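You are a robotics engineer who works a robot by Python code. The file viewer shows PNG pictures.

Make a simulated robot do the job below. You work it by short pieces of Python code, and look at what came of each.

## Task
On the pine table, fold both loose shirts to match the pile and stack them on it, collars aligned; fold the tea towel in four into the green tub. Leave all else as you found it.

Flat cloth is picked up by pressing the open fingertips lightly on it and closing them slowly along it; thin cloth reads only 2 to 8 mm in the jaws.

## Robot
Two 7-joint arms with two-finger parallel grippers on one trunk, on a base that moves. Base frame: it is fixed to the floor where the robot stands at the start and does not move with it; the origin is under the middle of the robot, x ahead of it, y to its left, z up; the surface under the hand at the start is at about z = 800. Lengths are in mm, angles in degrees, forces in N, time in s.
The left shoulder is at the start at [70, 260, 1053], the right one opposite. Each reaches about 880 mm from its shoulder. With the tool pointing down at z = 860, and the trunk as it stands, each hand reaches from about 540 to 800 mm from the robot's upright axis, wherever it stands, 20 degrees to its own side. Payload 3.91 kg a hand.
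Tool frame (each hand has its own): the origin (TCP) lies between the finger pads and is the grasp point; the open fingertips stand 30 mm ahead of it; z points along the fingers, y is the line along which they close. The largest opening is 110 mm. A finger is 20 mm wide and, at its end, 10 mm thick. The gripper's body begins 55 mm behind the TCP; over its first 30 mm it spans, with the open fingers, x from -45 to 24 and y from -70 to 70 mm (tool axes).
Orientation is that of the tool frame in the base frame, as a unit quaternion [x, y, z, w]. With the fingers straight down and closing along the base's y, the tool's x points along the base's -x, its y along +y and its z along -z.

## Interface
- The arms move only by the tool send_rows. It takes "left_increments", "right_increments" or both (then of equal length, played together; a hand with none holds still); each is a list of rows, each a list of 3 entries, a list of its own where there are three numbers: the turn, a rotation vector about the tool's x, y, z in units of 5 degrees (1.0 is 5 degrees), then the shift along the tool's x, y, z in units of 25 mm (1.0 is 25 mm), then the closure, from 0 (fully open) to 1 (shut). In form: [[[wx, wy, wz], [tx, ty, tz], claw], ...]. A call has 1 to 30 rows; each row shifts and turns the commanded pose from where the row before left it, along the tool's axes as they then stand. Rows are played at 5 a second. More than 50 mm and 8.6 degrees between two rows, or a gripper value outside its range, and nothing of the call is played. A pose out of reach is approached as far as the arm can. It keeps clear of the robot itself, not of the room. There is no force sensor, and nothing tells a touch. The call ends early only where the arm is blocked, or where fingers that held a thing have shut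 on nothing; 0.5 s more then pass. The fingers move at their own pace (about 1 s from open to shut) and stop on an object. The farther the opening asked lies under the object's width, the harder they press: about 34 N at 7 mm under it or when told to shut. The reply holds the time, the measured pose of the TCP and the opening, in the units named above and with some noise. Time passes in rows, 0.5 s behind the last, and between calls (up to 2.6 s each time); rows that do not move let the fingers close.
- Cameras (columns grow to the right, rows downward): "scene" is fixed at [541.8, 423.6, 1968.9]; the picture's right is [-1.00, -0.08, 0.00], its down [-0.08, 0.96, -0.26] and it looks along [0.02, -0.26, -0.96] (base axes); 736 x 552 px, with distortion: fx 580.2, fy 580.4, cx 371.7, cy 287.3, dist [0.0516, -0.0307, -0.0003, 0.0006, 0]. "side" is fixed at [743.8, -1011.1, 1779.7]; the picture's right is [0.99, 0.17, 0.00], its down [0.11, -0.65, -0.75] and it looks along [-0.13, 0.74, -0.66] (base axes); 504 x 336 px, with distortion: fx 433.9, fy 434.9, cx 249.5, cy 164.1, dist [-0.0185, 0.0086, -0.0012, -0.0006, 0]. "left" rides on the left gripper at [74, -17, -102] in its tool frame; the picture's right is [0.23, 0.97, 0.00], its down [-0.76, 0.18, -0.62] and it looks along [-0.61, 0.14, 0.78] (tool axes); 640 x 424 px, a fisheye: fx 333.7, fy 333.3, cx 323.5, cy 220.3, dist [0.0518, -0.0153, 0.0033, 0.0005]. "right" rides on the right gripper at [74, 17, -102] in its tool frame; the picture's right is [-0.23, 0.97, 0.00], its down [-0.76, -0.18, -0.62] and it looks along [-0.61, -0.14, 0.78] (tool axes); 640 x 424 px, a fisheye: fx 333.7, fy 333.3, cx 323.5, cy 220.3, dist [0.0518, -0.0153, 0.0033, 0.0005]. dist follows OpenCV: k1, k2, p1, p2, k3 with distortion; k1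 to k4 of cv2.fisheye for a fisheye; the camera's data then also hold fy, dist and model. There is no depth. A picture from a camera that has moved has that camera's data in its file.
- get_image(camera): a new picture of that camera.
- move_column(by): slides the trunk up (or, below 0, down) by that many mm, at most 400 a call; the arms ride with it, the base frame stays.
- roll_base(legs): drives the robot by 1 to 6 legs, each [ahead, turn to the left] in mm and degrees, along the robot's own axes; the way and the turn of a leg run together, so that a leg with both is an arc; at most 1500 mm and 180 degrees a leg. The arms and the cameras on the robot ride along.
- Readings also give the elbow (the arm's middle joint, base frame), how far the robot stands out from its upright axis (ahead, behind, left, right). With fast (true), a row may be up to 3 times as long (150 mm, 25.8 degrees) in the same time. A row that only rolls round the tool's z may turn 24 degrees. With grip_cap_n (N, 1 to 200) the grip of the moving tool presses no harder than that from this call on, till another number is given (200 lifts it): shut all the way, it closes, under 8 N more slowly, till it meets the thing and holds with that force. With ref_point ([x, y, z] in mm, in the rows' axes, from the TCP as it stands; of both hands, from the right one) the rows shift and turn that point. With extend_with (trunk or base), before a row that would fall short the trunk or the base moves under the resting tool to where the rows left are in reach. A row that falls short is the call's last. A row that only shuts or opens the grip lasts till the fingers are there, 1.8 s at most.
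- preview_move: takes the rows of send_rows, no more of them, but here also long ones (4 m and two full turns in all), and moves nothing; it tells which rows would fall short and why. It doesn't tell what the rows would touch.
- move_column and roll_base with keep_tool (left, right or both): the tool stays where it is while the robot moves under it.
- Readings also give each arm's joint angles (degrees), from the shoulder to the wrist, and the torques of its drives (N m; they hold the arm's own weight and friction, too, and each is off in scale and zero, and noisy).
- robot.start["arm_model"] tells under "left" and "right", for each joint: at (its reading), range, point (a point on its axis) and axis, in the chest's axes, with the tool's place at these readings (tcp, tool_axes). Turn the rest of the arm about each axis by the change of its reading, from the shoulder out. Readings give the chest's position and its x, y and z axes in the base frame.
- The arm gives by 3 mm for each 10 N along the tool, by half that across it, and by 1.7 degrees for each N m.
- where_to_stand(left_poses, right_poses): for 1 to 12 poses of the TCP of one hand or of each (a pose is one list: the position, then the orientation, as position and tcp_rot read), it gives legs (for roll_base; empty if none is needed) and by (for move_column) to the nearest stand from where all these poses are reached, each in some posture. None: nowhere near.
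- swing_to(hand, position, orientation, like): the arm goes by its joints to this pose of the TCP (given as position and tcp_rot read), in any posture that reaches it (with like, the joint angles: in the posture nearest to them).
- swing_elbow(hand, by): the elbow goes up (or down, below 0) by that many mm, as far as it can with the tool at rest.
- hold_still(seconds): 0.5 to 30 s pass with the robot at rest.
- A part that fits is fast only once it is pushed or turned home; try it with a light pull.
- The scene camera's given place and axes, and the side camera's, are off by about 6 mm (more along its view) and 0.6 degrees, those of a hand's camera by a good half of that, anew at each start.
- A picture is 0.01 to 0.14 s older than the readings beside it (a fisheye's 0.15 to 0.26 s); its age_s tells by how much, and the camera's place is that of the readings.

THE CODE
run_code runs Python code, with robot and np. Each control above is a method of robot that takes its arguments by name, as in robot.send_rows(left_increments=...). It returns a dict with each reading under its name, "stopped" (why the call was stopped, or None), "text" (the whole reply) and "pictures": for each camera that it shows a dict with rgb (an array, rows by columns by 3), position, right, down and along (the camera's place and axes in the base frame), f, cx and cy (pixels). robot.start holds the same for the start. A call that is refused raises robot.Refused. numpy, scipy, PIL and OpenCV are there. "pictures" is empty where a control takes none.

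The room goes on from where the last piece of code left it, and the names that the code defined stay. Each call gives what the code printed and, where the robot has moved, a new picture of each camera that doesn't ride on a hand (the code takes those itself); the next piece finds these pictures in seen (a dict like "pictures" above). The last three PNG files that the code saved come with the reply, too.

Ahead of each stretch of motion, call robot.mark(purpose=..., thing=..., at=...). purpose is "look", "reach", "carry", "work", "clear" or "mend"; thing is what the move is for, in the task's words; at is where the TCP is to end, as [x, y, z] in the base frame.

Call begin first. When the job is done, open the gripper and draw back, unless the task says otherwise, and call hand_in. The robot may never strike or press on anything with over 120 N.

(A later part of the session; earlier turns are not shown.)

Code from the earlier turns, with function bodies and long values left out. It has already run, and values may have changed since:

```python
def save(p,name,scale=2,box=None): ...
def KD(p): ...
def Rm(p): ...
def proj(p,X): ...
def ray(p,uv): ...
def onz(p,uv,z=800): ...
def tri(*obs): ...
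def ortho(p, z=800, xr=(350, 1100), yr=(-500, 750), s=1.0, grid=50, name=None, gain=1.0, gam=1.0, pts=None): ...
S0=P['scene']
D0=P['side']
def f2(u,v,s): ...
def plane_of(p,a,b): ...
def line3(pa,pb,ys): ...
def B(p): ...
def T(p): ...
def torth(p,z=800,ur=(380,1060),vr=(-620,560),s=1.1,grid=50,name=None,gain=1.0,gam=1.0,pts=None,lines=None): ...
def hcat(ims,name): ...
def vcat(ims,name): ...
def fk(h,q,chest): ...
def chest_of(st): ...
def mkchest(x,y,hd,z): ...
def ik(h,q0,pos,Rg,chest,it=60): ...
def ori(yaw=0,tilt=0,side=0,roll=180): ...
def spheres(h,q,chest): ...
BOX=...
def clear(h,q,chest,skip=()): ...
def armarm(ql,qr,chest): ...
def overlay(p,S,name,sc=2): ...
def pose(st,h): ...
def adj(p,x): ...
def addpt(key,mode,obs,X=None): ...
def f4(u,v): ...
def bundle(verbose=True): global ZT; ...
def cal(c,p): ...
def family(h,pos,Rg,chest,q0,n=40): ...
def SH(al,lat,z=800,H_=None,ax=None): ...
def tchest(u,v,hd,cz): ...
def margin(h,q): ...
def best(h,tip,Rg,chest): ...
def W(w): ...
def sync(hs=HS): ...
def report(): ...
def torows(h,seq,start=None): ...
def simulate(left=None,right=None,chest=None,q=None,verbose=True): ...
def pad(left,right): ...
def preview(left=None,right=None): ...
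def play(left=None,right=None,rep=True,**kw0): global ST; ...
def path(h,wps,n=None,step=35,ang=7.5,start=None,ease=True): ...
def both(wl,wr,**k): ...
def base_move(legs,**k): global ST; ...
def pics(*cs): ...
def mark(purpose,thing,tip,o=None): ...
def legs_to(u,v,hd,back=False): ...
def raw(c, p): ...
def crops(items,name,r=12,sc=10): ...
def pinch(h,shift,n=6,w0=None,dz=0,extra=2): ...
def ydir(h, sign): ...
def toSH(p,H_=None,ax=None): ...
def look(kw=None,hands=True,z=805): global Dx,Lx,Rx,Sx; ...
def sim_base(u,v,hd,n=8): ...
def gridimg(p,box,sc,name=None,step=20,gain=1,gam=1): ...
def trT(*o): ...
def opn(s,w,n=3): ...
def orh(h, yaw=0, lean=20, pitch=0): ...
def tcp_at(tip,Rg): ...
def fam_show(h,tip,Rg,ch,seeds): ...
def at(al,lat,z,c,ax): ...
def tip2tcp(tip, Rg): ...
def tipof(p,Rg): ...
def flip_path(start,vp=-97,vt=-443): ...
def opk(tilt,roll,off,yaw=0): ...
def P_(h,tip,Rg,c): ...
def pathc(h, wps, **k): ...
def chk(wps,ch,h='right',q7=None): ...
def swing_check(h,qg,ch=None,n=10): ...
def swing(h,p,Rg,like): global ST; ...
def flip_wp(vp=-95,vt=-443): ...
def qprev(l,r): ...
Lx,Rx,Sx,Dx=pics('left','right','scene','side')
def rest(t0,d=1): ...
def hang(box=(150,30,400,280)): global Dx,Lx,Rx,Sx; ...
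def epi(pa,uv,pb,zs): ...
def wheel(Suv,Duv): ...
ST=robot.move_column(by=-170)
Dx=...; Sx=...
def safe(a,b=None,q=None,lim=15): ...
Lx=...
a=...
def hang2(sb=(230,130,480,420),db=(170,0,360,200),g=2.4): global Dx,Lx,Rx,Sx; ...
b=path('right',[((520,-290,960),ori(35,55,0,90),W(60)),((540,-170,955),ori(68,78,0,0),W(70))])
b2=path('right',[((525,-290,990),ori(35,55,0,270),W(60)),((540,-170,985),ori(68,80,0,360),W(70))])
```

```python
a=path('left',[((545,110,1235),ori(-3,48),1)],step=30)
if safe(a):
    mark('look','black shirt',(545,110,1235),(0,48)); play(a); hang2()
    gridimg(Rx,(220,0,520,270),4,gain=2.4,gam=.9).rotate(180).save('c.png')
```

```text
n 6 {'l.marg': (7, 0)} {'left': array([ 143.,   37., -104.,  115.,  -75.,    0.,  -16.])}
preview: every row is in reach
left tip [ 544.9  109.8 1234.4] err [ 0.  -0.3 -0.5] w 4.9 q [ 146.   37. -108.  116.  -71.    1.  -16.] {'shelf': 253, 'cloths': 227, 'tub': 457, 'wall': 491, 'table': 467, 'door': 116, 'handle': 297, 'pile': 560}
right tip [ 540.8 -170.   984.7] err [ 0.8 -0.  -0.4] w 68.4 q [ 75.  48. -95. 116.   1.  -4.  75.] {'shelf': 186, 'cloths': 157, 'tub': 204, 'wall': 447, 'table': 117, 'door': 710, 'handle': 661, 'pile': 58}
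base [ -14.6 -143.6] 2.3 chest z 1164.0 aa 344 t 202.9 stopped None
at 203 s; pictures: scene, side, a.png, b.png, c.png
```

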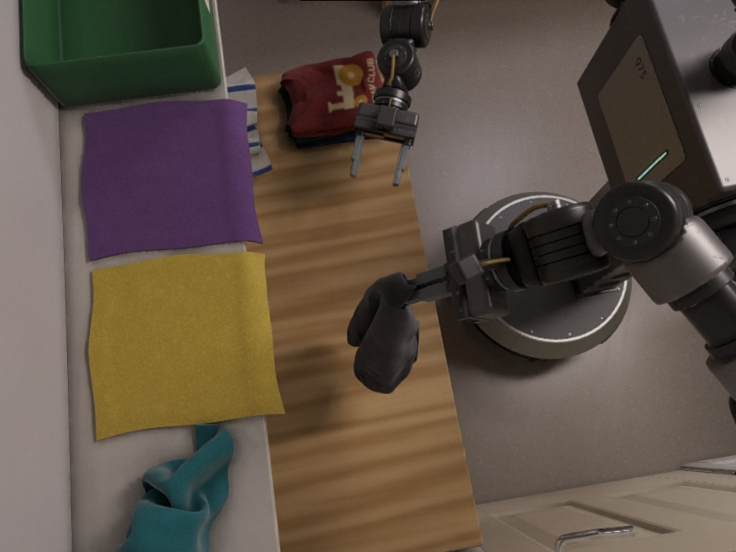

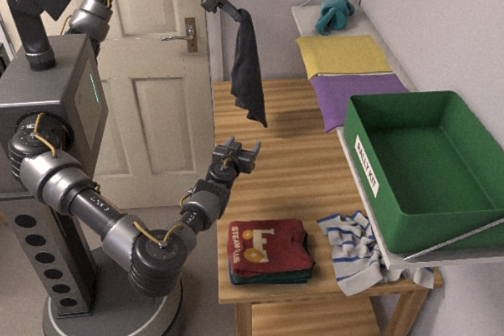

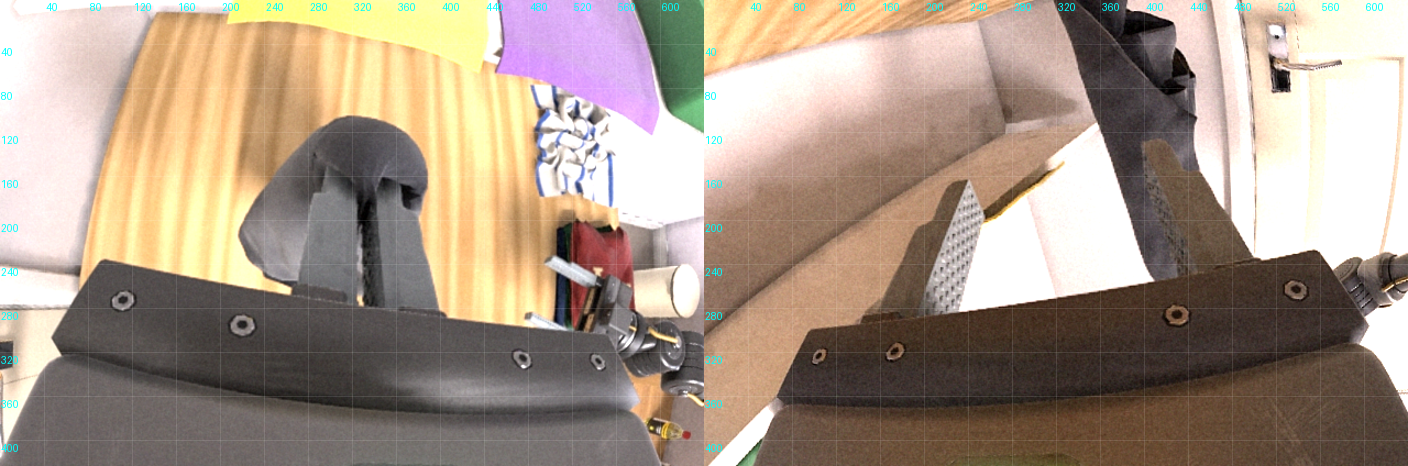

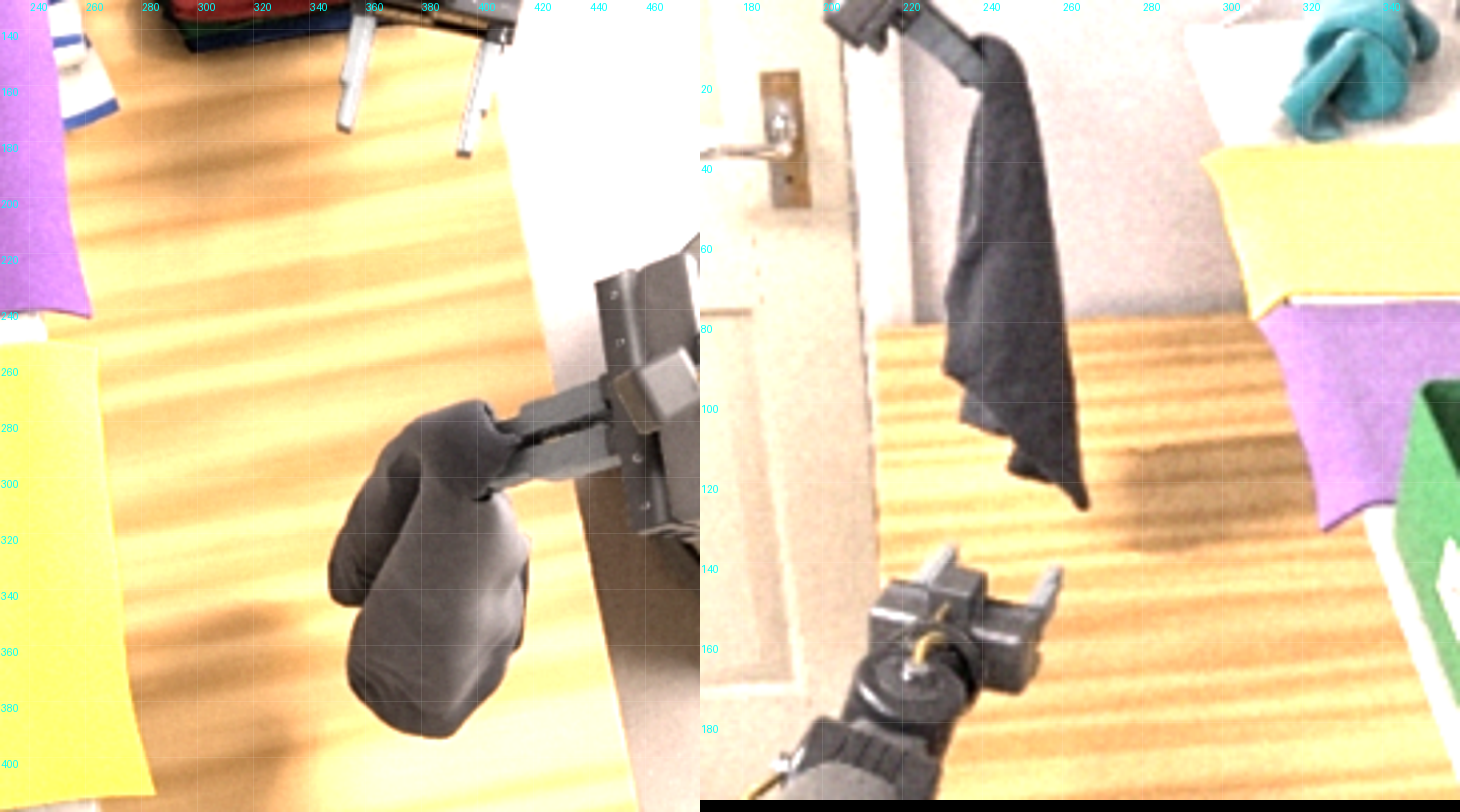

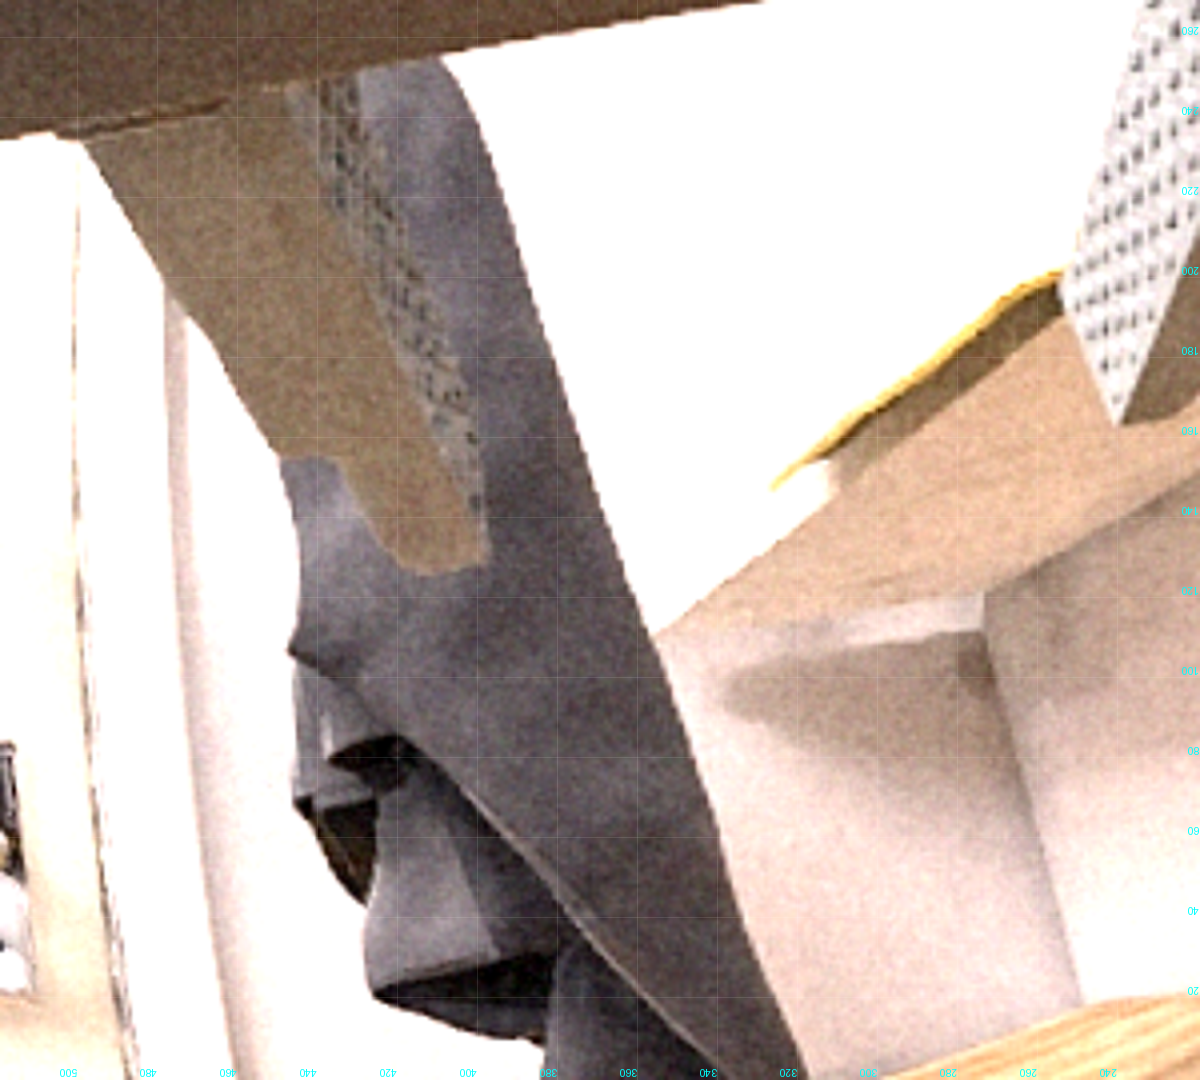

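```python
print('earlier tipA',trT((Dx,(274.5,97)),(Rx,(316,102))),'tipB',trT((Dx,(274.5,97)),(Rx,(348,94))))
print('earlier lobe',trT((Dx,(252,86)),(Rx,(348,94))),trT((Dx,(252,86)),(Rx,(400,132))))
print('now', trT((Dx,(246,117)),(Rx,(426,20))), trT((Dx,(234,104)),(Rx,(446,68))), trT((Dx,(230,92)),(Rx,(447,107))))
print('scene lobe',trT((Dx,(265.5,126)),(Sx,(352,345))),trT((Dx,(265.5,126)),(Sx,(356,372))))
```

```text
earlier tipA (array([649.3,  49.4, 998.8]), [0.2, 0.2]) tipB (array([635.6,  70.1, 994.2]), [17.8, 17.8])
earlier lobe (array([ 599.7,   85.5, 1008.8]), [23.8, 23.8]) (array([ 567.9,   53.3, 1044.1]), [7.9, 7.9])
now (array([533.9,  44.8, 931.4]), [20.6, 20.6]) (array([508.7,  47.1, 981.3]), [6.9, 6.9]) (array([ 505.3,   54.2, 1022.3]), [1.2, 1.2])
scene lobe (array([627.5, 100.4, 844.8]), [0.7, 0.7]) (array([630.6, 149. , 808.9]), [3.3, 3.3])
at 203 s; pictures: none, as the robot has not moved
```

```python
a=path('left',[((515,40,1345),ori(-3,48),1)],step=20)
b=path('right',[((580,-70,972),ori(78,82,0,360),W(76))],n=len(a))
a+=[a[-1]]*5
if safe(a,b):
    mark('reach','black shirt',(592,30,975)); play(a,b); hang2()
    gridimg(Rx,(170,0,520,270),3.6,gain=2.4,gam=.9).save('c.png')
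```

```text
n 14 {'l.marg': (7, 8), 'r.marg': (29, 0)} {'left': array([ 155.,   24., -104.,  101.,  -77.,   15.,  -17.]), 'right': array([ 75.,  31., -95.,  96.,   0.,   9.,  75.])}
preview: every row is in reach
left tip [ 514.7   39.9 1344.6] err [-0.3 -0.2 -0.4] w 4.9 q [ 156.   24. -105.  101.  -76.   16.  -17.] {'shelf': 344, 'cloths': 321, 'tub': 453, 'wall': 521, 'table': 477, 'door': 192, 'handle': 334, 'pile': 603}
right tip [580.3 -70.1 972.2] err [ 0.3 -0.1  0.2] w 74.6 q [ 76.  30. -94.  96.  -0.   9.  75.] {'shelf': 140, 'cloths': 113, 'tub': 197, 'wall': 389, 'table': 101, 'door': 611, 'handle': 577, 'pile': 89}
base [ -14.6 -143.6] 2.3 chest z 1164.0 aa 367 t 206.9 stopped None
at 207 s; pictures: scene, side, a.png, b.png, c.png
```

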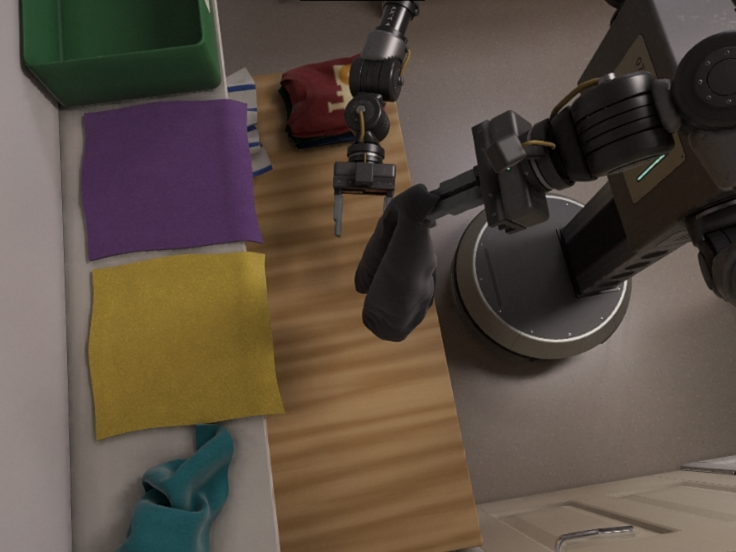

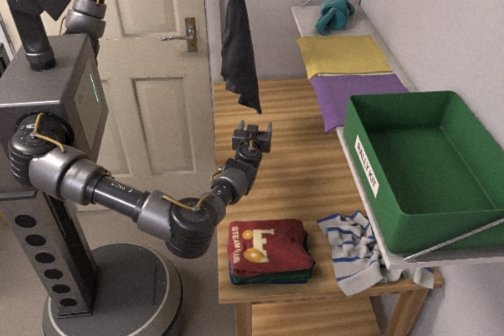

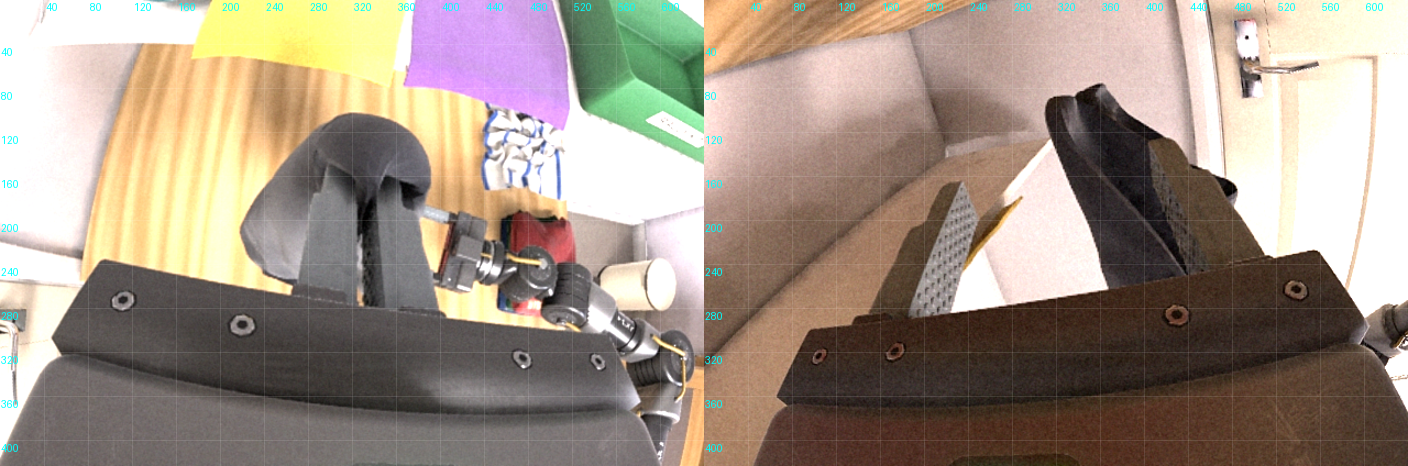

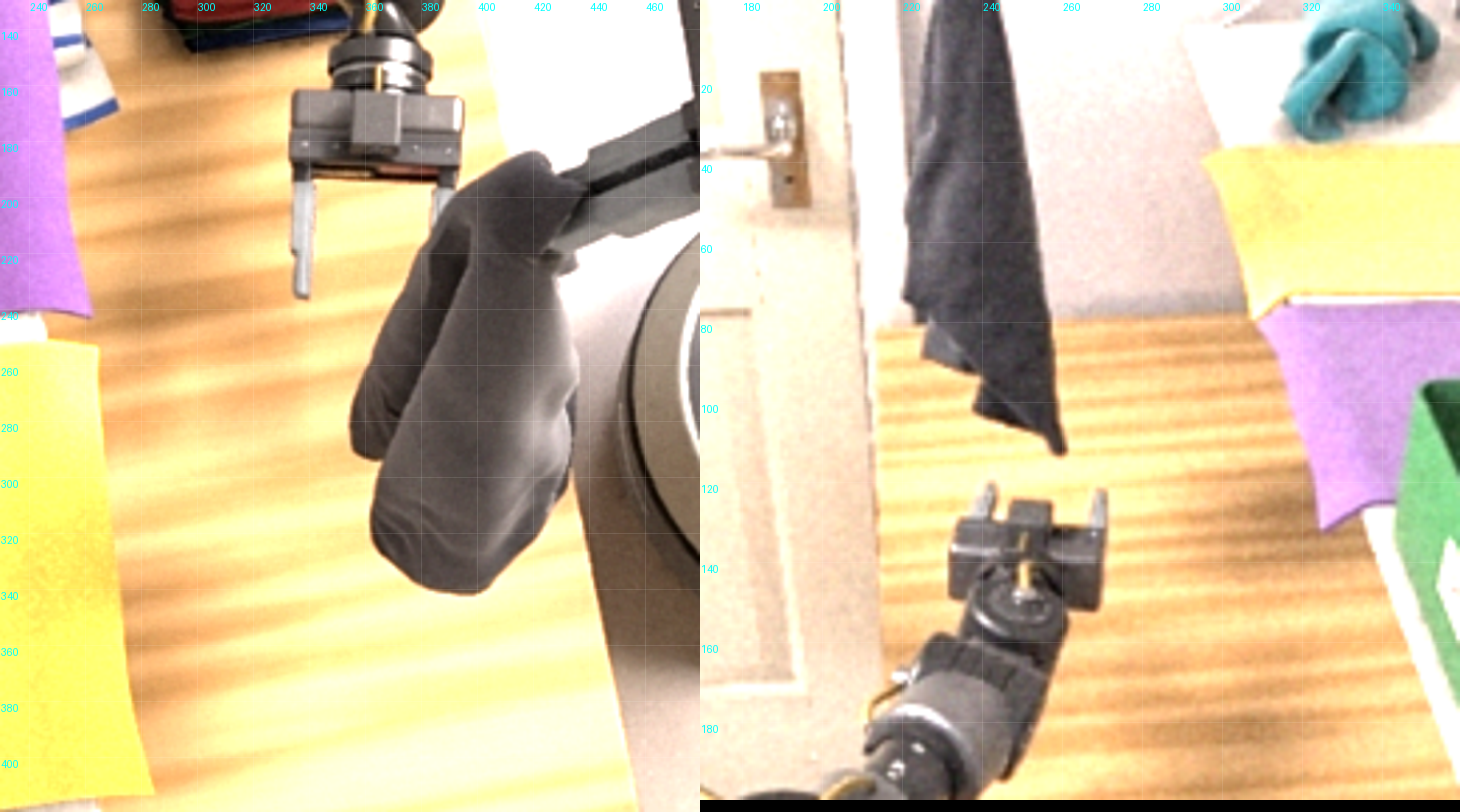

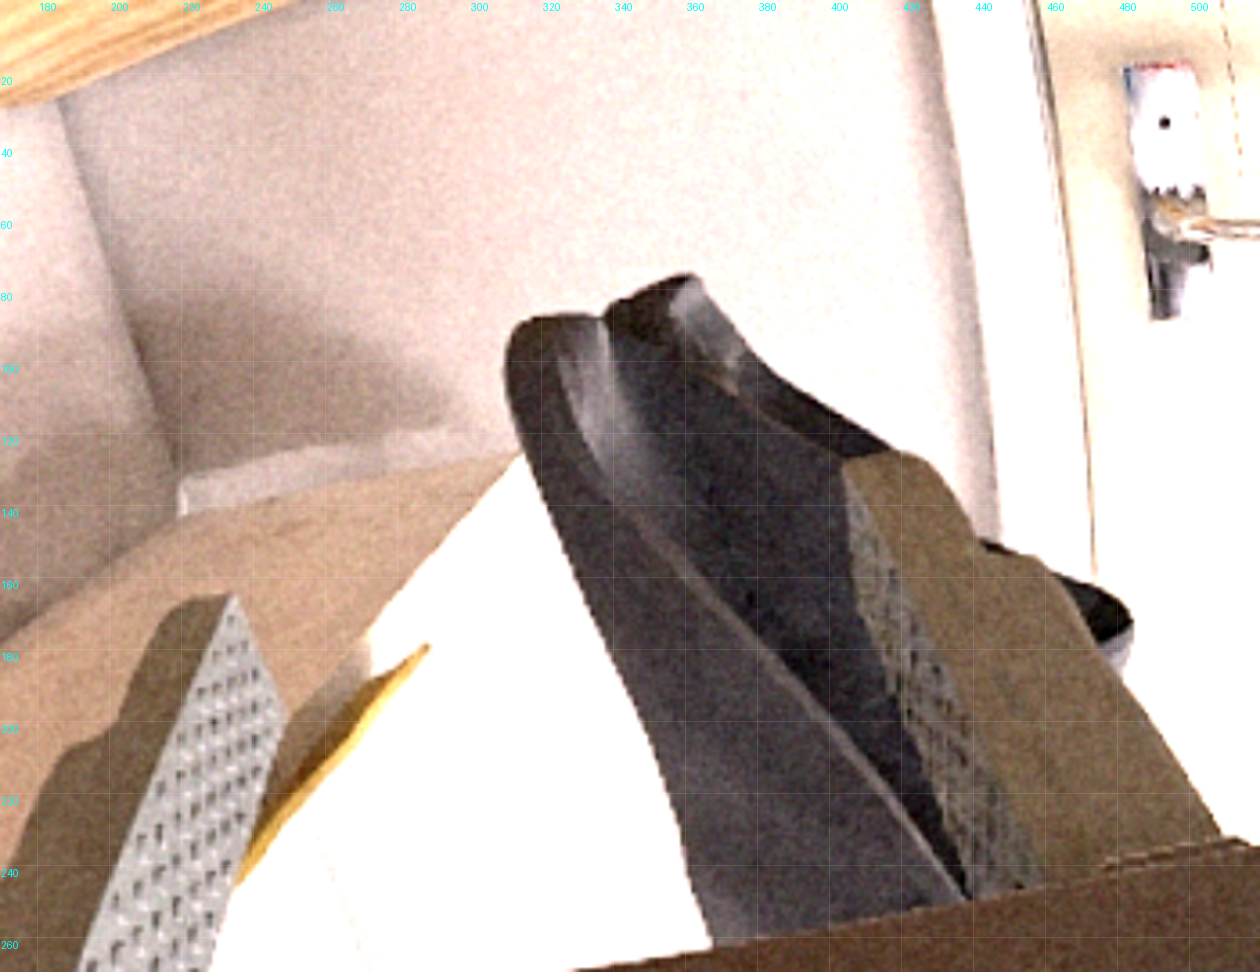

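```python
X,e=trT((Dx,(259.5,112)),(Rx,(322,87))); print(X,e, trT((Dx,(259.5,112)),(Sx,(358,291))))
g=X+[-4,14,24]; o=ori(80,84,0,360)
b=path('right',[(g+[-8,-45,0],o,W(60)),(g,o,W(50))],step=22)
if safe(None,b):
    mark('reach','black shirt',g); play(None,b); hang2()
```

```text
[597.9  24.2 959.6] [0.0, 0.0] (array([599.6,  24.4, 959.4]), [1.6, 1.6])
n 6 {'r.marg': (38, 5)} {'right': array([ 76.,  15., -93.,  82.,   0.,  10.,  76.])}
preview: every row is in reach
left tip [ 515.    40.  1345.2] err [ 0.1 -0.   0.2] w 4.9 q [ 156.   24. -105.  101.  -76.   16.  -17.] {'shelf': 345, 'cloths': 322, 'tub': 453, 'wall': 521, 'table': 477, 'door': 193, 'handle': 334, 'pile': 603}
right tip [594.1  38.  983.7] err [ 0.1 -0.2  0.1] w 50.4 q [ 76.  15. -93.  82.   0.  10.  76.] {'shelf': 122, 'cloths': 95, 'tub': 199, 'wall': 373, 'table': 107, 'door': 504, 'handle': 481, 'pile': 116}
base [ -14.6 -143.6] 2.3 chest z 1163.5 aa 323 t 209.9 stopped None
at 210 s; pictures: scene, side, a.png, b.png
```

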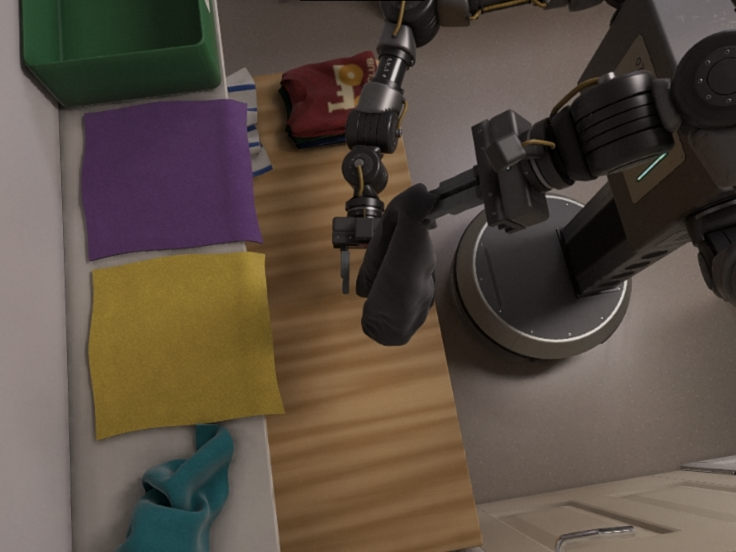

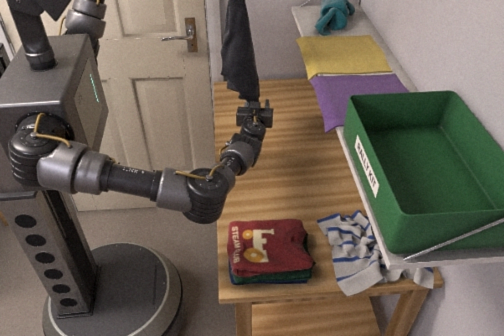

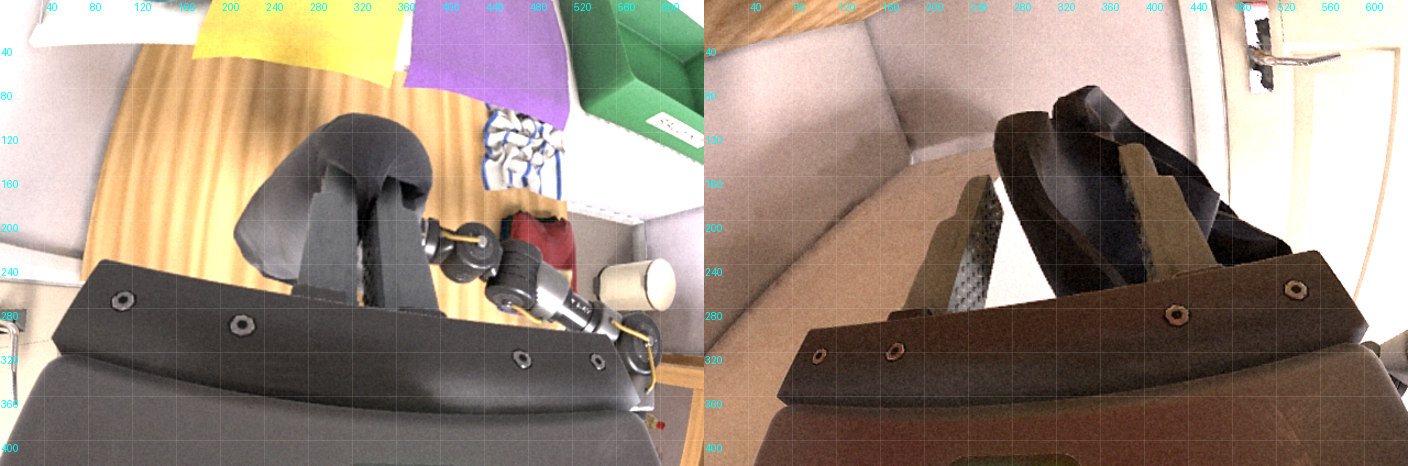

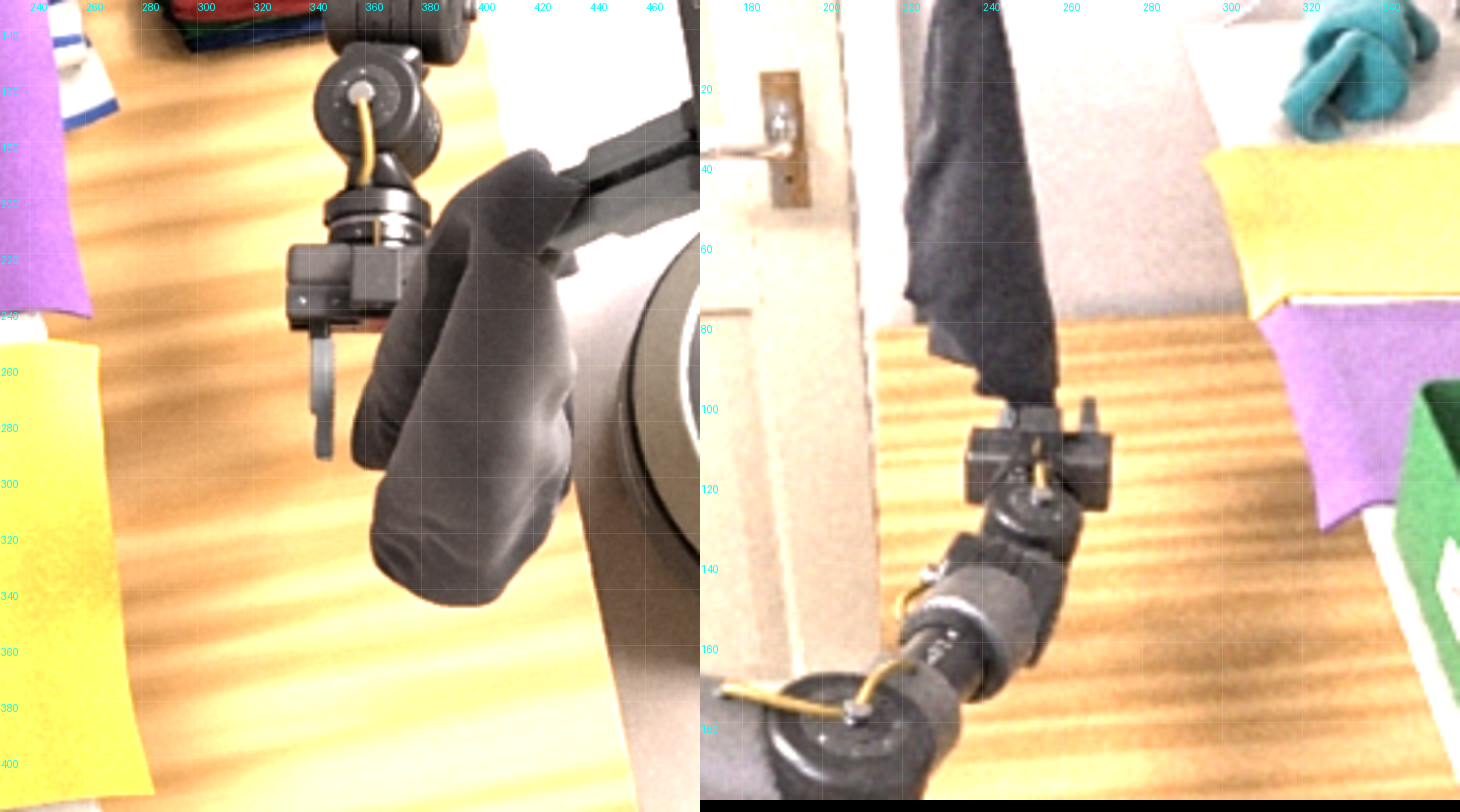

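```python
play(None,pinch('right',(0,0),n=4))
if ST['right_gripper_width']>1.5:
    b=path('right',[((575,-80,1110),ori(58,78,0,280),1),((545,-205,1270),ori(28,58,0,180),1)])
    a=path('left',[((535,130,1290),ori(-15,50),1)],n=len(b))
    print([round(np.linalg.norm((x[0]+30*x[1][:,2])-(y[0]+30*y[1][:,2]))) for x,y in zip(a,b)])
    if safe(a,b):
        mark('work','black shirt',(545,-205,1270)); play(a,b)
hang2(sb=(230,40,480,380),db=(150,0,340,200))
```

```text
left tip [ 515.    40.  1345.2] err [ 0.1 -0.   0.2] w 4.9 q [ 156.   24. -105.  101.  -76.   16.  -17.] {'shelf': 345, 'cloths': 322, 'tub': 453, 'wall': 521, 'table': 477, 'door': 193, 'handle': 334, 'pile': 603}
right tip [594.3  38.  983.1] err [ 0.3 -0.2 -0.5] w 2.6 q [ 76.  15. -93.  82.   0.  10.  76.] {'shelf': 122, 'cloths': 95, 'tub': 199, 'wall': 372, 'table': 106, 'door': 504, 'handle': 482, 'pile': 115}
base [ -14.6 -143.6] 2.3 chest z 1163.5 aa 324 t 218.1 stopped None
[360, 353, 345, 337, 328, 320, 311, 302, 294, 286, 279, 273, 268, 265, 264, 264, 265, 268, 272, 277, 282, 289, 296, 303, 311, 318, 325, 332]
n 28 {'l.marg': (8, 0), 'r.marg': (19, 27)} {'left': array([ 150.,   44., -107.,  110.,  -67.,   10.,  -35.]), 'right': array([ 151.,   27., -113.,  117.,  -47.,   -4.,  -18.])}
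preview: every row is in reach
left tip [ 534.9  130.2 1290.1] err [-0.2  0.2  0.1] w 4.9 q [ 150.   44. -108.  110.  -66.   10.  -34.] {'shelf': 293, 'cloths': 269, 'tub': 508, 'wall': 501, 'table': 477, 'door': 78, 'handle': 283, 'pile': 625}
right tip [ 545.3 -205.2 1270.1] err [ 0.4 -0.2  0.2] w 2.6 q [ 150.   27. -112.  116.  -48.   -3.  -18.] {'shelf': 273, 'cloths': 248, 'tub': 252, 'wall': 492, 'table': 464, 'door': 694, 'handle': 688, 'pile': 416}
base [ -14.6 -143.6] 2.3 chest z 1163.3 aa 238 t 224.4 stopped None
at 225 s; pictures: scene, side, a.png, b.png
```

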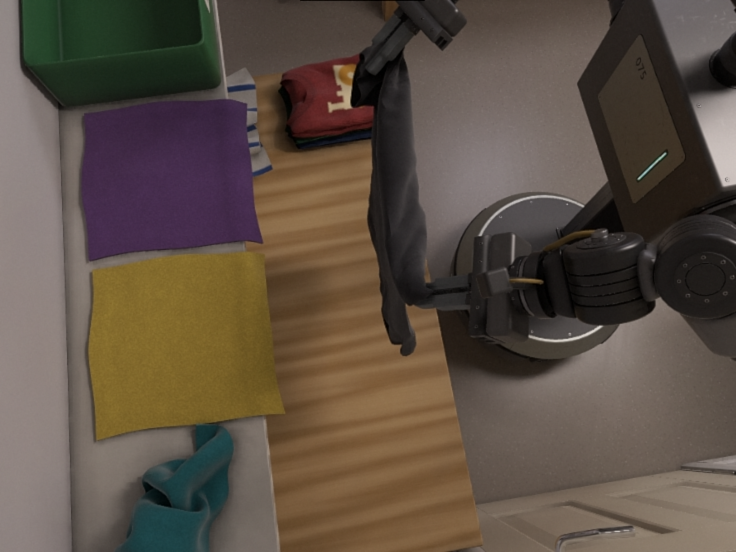

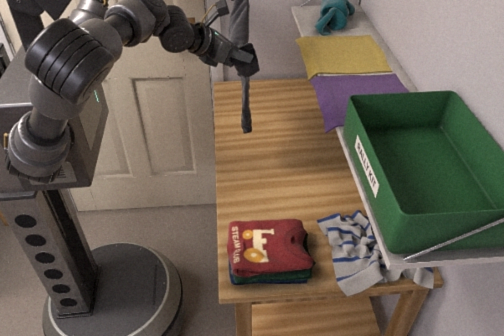

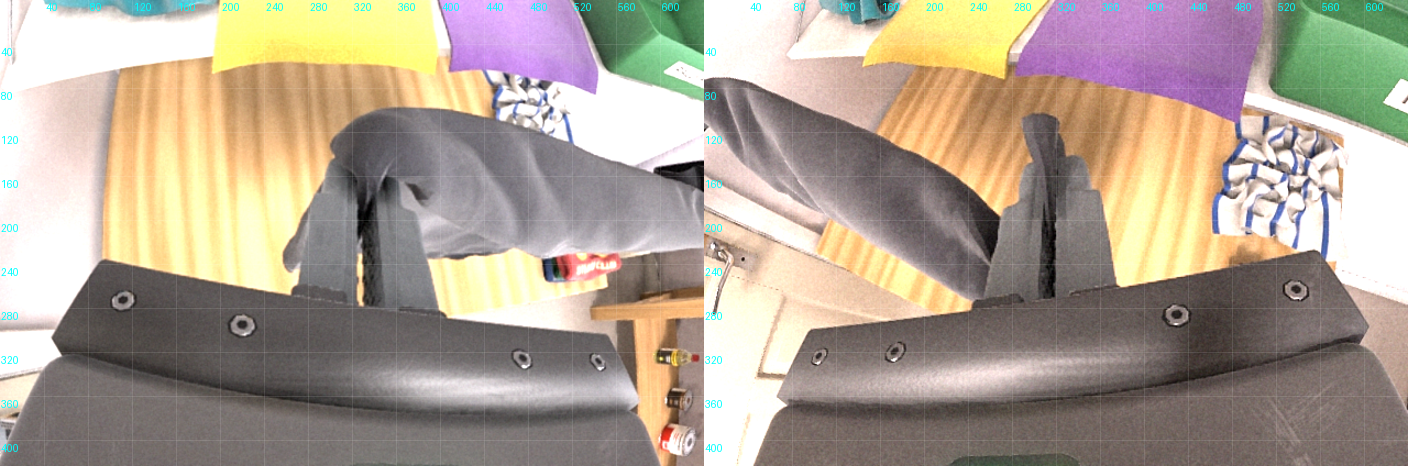

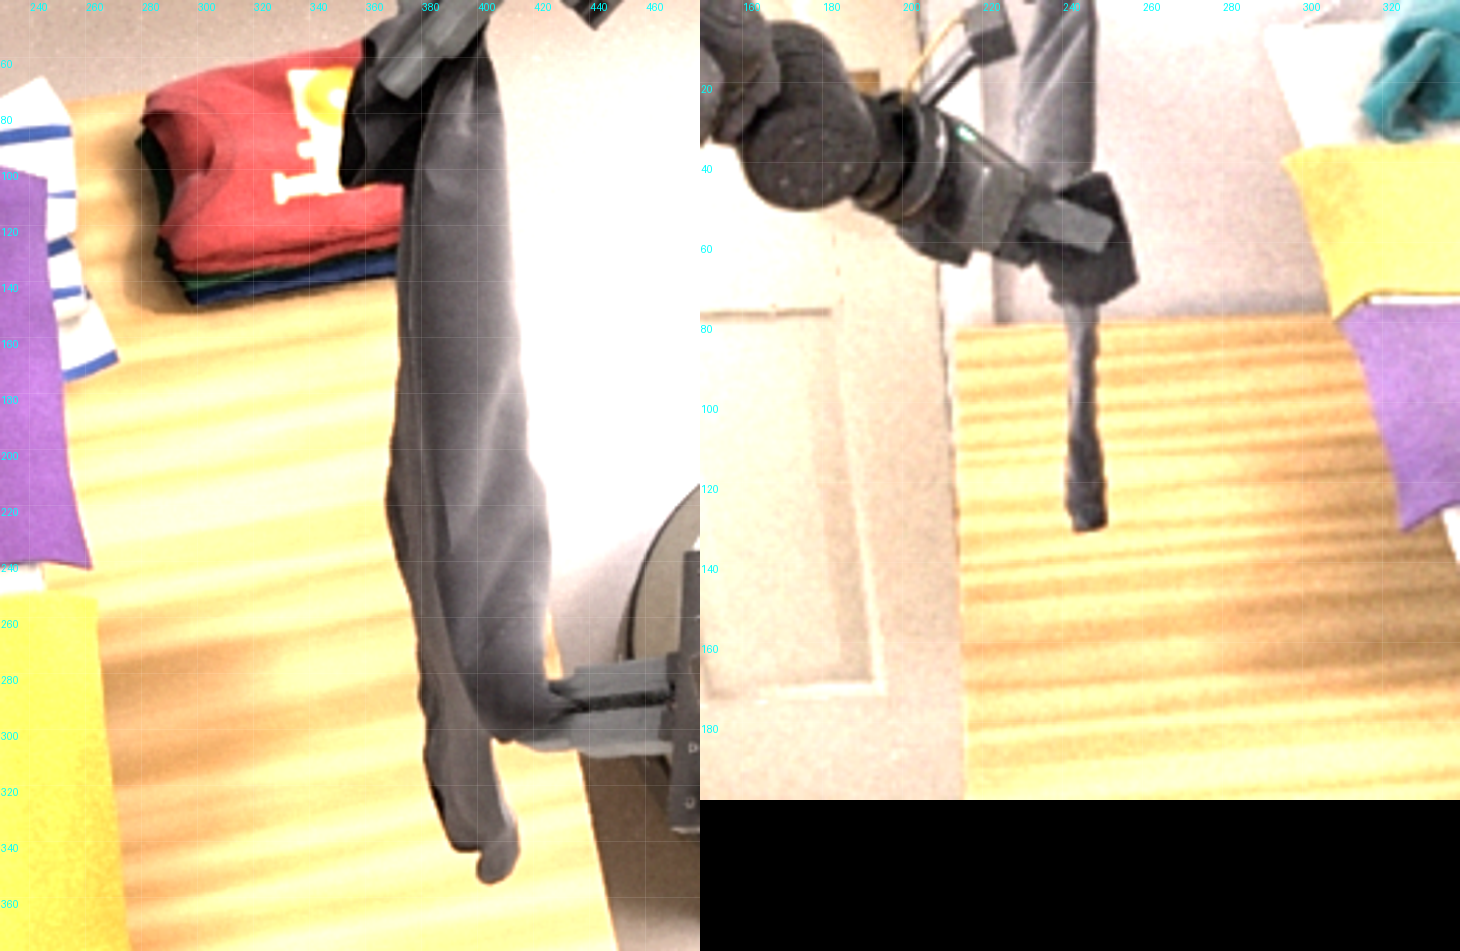

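```python
print(trT((Dx,(246,131)),(Sx,(405,353))))
pts=[(500,1215,38),(505,1160,35),(590,1060,40),(690,950,45),(770,850,48)]
a,b=both([((u,150,z+10),ori(-12,t),1) for u,z,t in pts],[((u,-192,z),ori(22,t+5),1) for u,z,t in pts],step=30)
if safe(a,b):
    mark('work','black shirt',(770,150,850)); play(a,b)
def lookb(kw=None,z=805,g=2.6):
    global Lx,Rx,Sx,Dx
    Lx,Rx,Sx,Dx=pics('left','right','scene','side')
    kw=kw or dict(ur=(400,1000),vr=(-360,360),s=0.98)
    hcat([gridimg(Lx,(0,0,640,424),1.1,step=40,gain=g*.7),gridimg(Rx,(0,0,640,424),1.1,step=40,gain=g*.7)],'a.png')
    hcat([torth(Sx,z,gain=g*1.15,**kw),torth(Dx,z,gain=g*.8,**kw)],'b.png')
    hcat([torth(Lx,z,gain=g*.7,**kw),torth(Rx,z,gain=g*.7,**kw)],'c.png')
lookb()
```

```text
(array([541.7, 126.2, 810.1]), [17.4, 17.4])
n 22 {'l.shelf': (44, 18), 'l.cloths': (19, 17), 'l.marg': (13, 2), 'r.cloths': (32, 17), 'r.marg': (14, 21)} {'left': array([  93.,   31., -121.,   71.,  -21.,  -12.,  -61.]), 'right': array([  96.,   10., -133.,   72.,  -14.,  -21.,  -46.])}
preview: every row is in reach
left tip [769.5 149.8 859.3] err [-0.4 -0.3 -0.6] w 4.9 q [  94.   30. -121.   71.  -21.  -12.  -61.] {'shelf': 61, 'cloths': 54, 'tub': 454, 'wall': 266, 'table': 93, 'door': 145, 'handle': 123, 'pile': 437}
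right tip [ 770.3 -192.1  849.7] err [ 0.4 -0.1 -0.2] w 2.6 q [  91.   13. -122.   71.  -18.  -23.  -54.] {'shelf': 76, 'cloths': 68, 'tub': 134, 'wall': 266, 'table': 76, 'door': 669, 'handle': 668, 'pile': 55}
base [ -14.6 -143.6] 2.3 chest z 1164.2 aa 226 t 229.7 stopped None
at 230 s; pictures: scene, side, a.png, b.png, c.png
```

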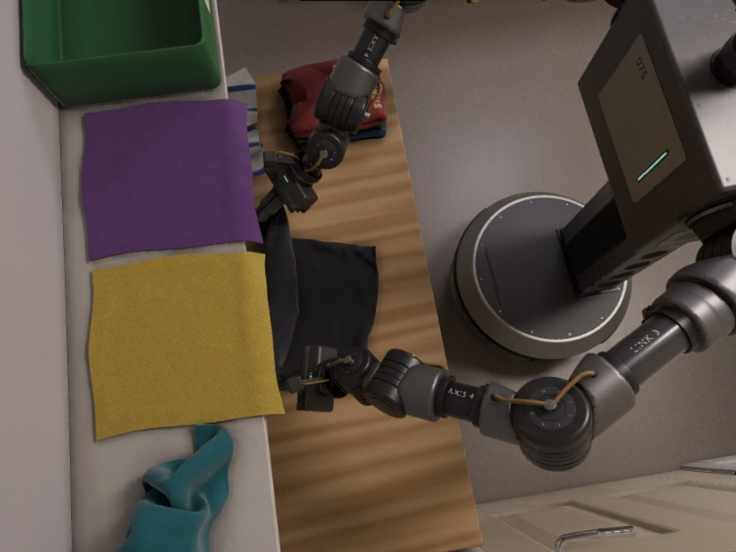

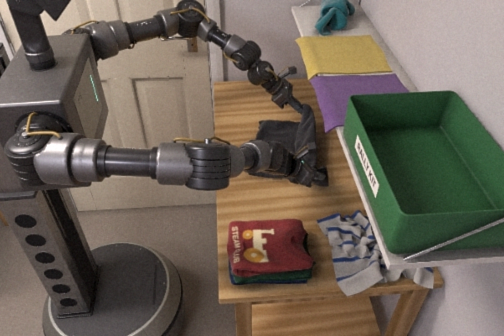

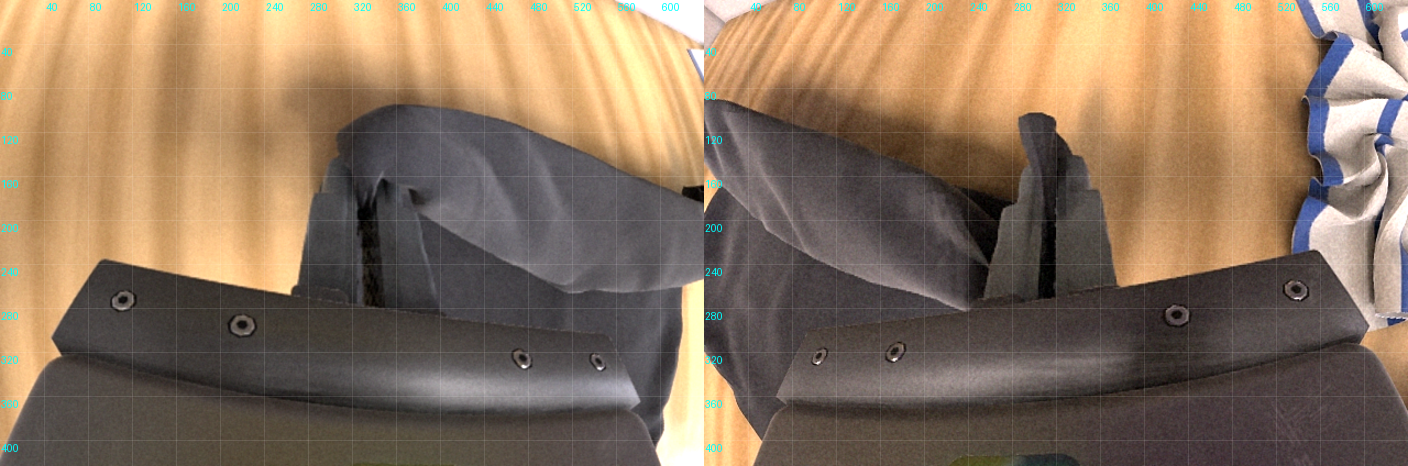

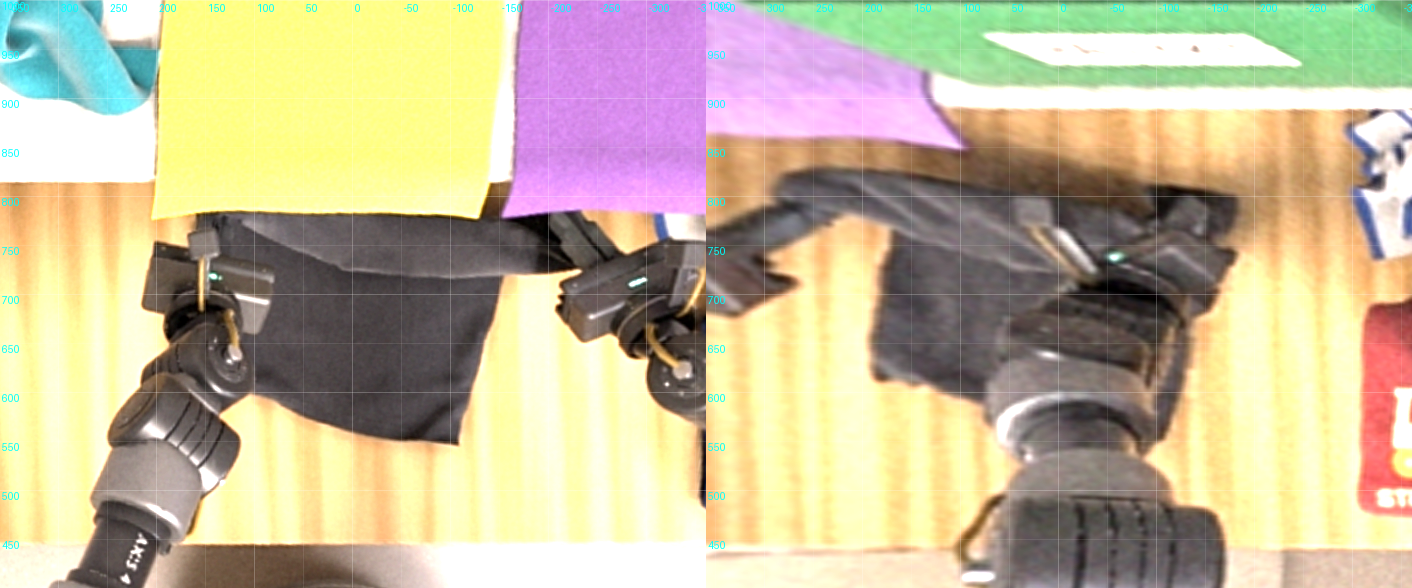

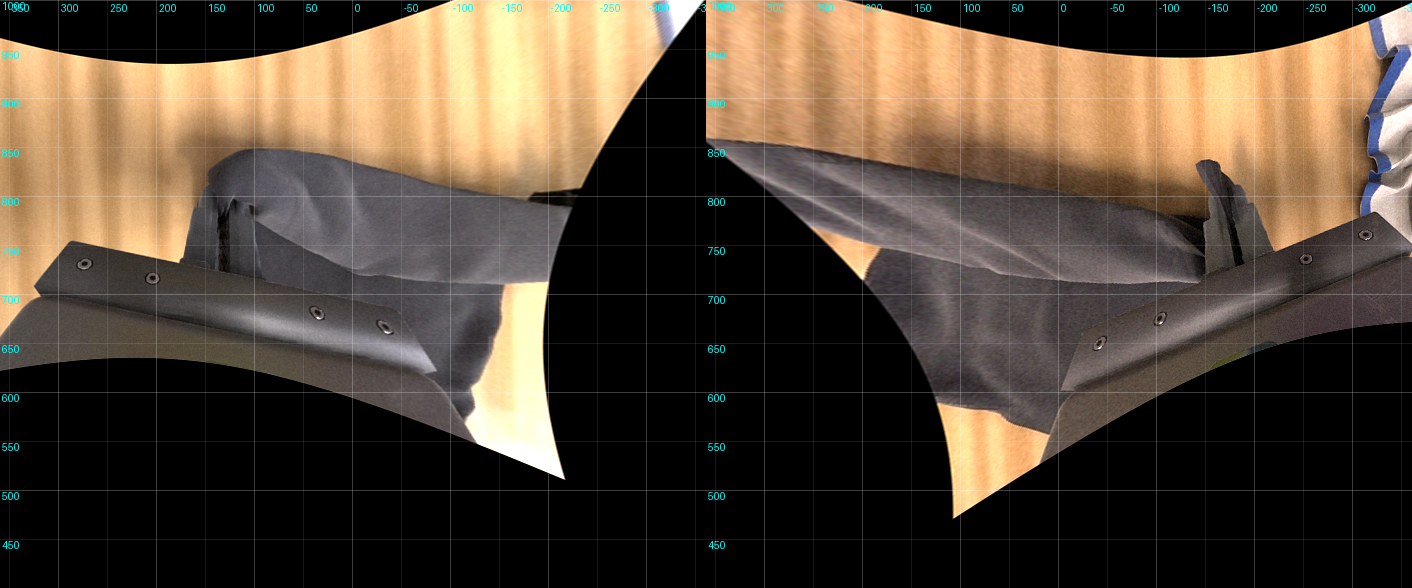

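```python
def avg(c,n=8):
    ps=[pics(c)[0] for i in range(n)]; p=dict(ps[0]); p['rgb']=np.mean([q['rgb'] for q in ps],0); return p
Sa,La_,Ra_=avg('scene'),avg('left'),avg('right')
gridimg(Sa,(245,190,400,400),5,'a.png',gain=4.5,gam=1)
hcat([gridimg(La_,(280,80,640,424),2,gain=2.4),gridimg(Ra_,(0,80,340,424),2,gain=2.4)],'b.png')
hcat([gridimg(cal('scene',S0),(105,410,250,552),5,gain=1.6),gridimg(cal('side',D0),(300,0,370,45),9,gain=1.2)],'c.png')
```

```text
at 230 s; pictures: a.png, b.png, c.png
```

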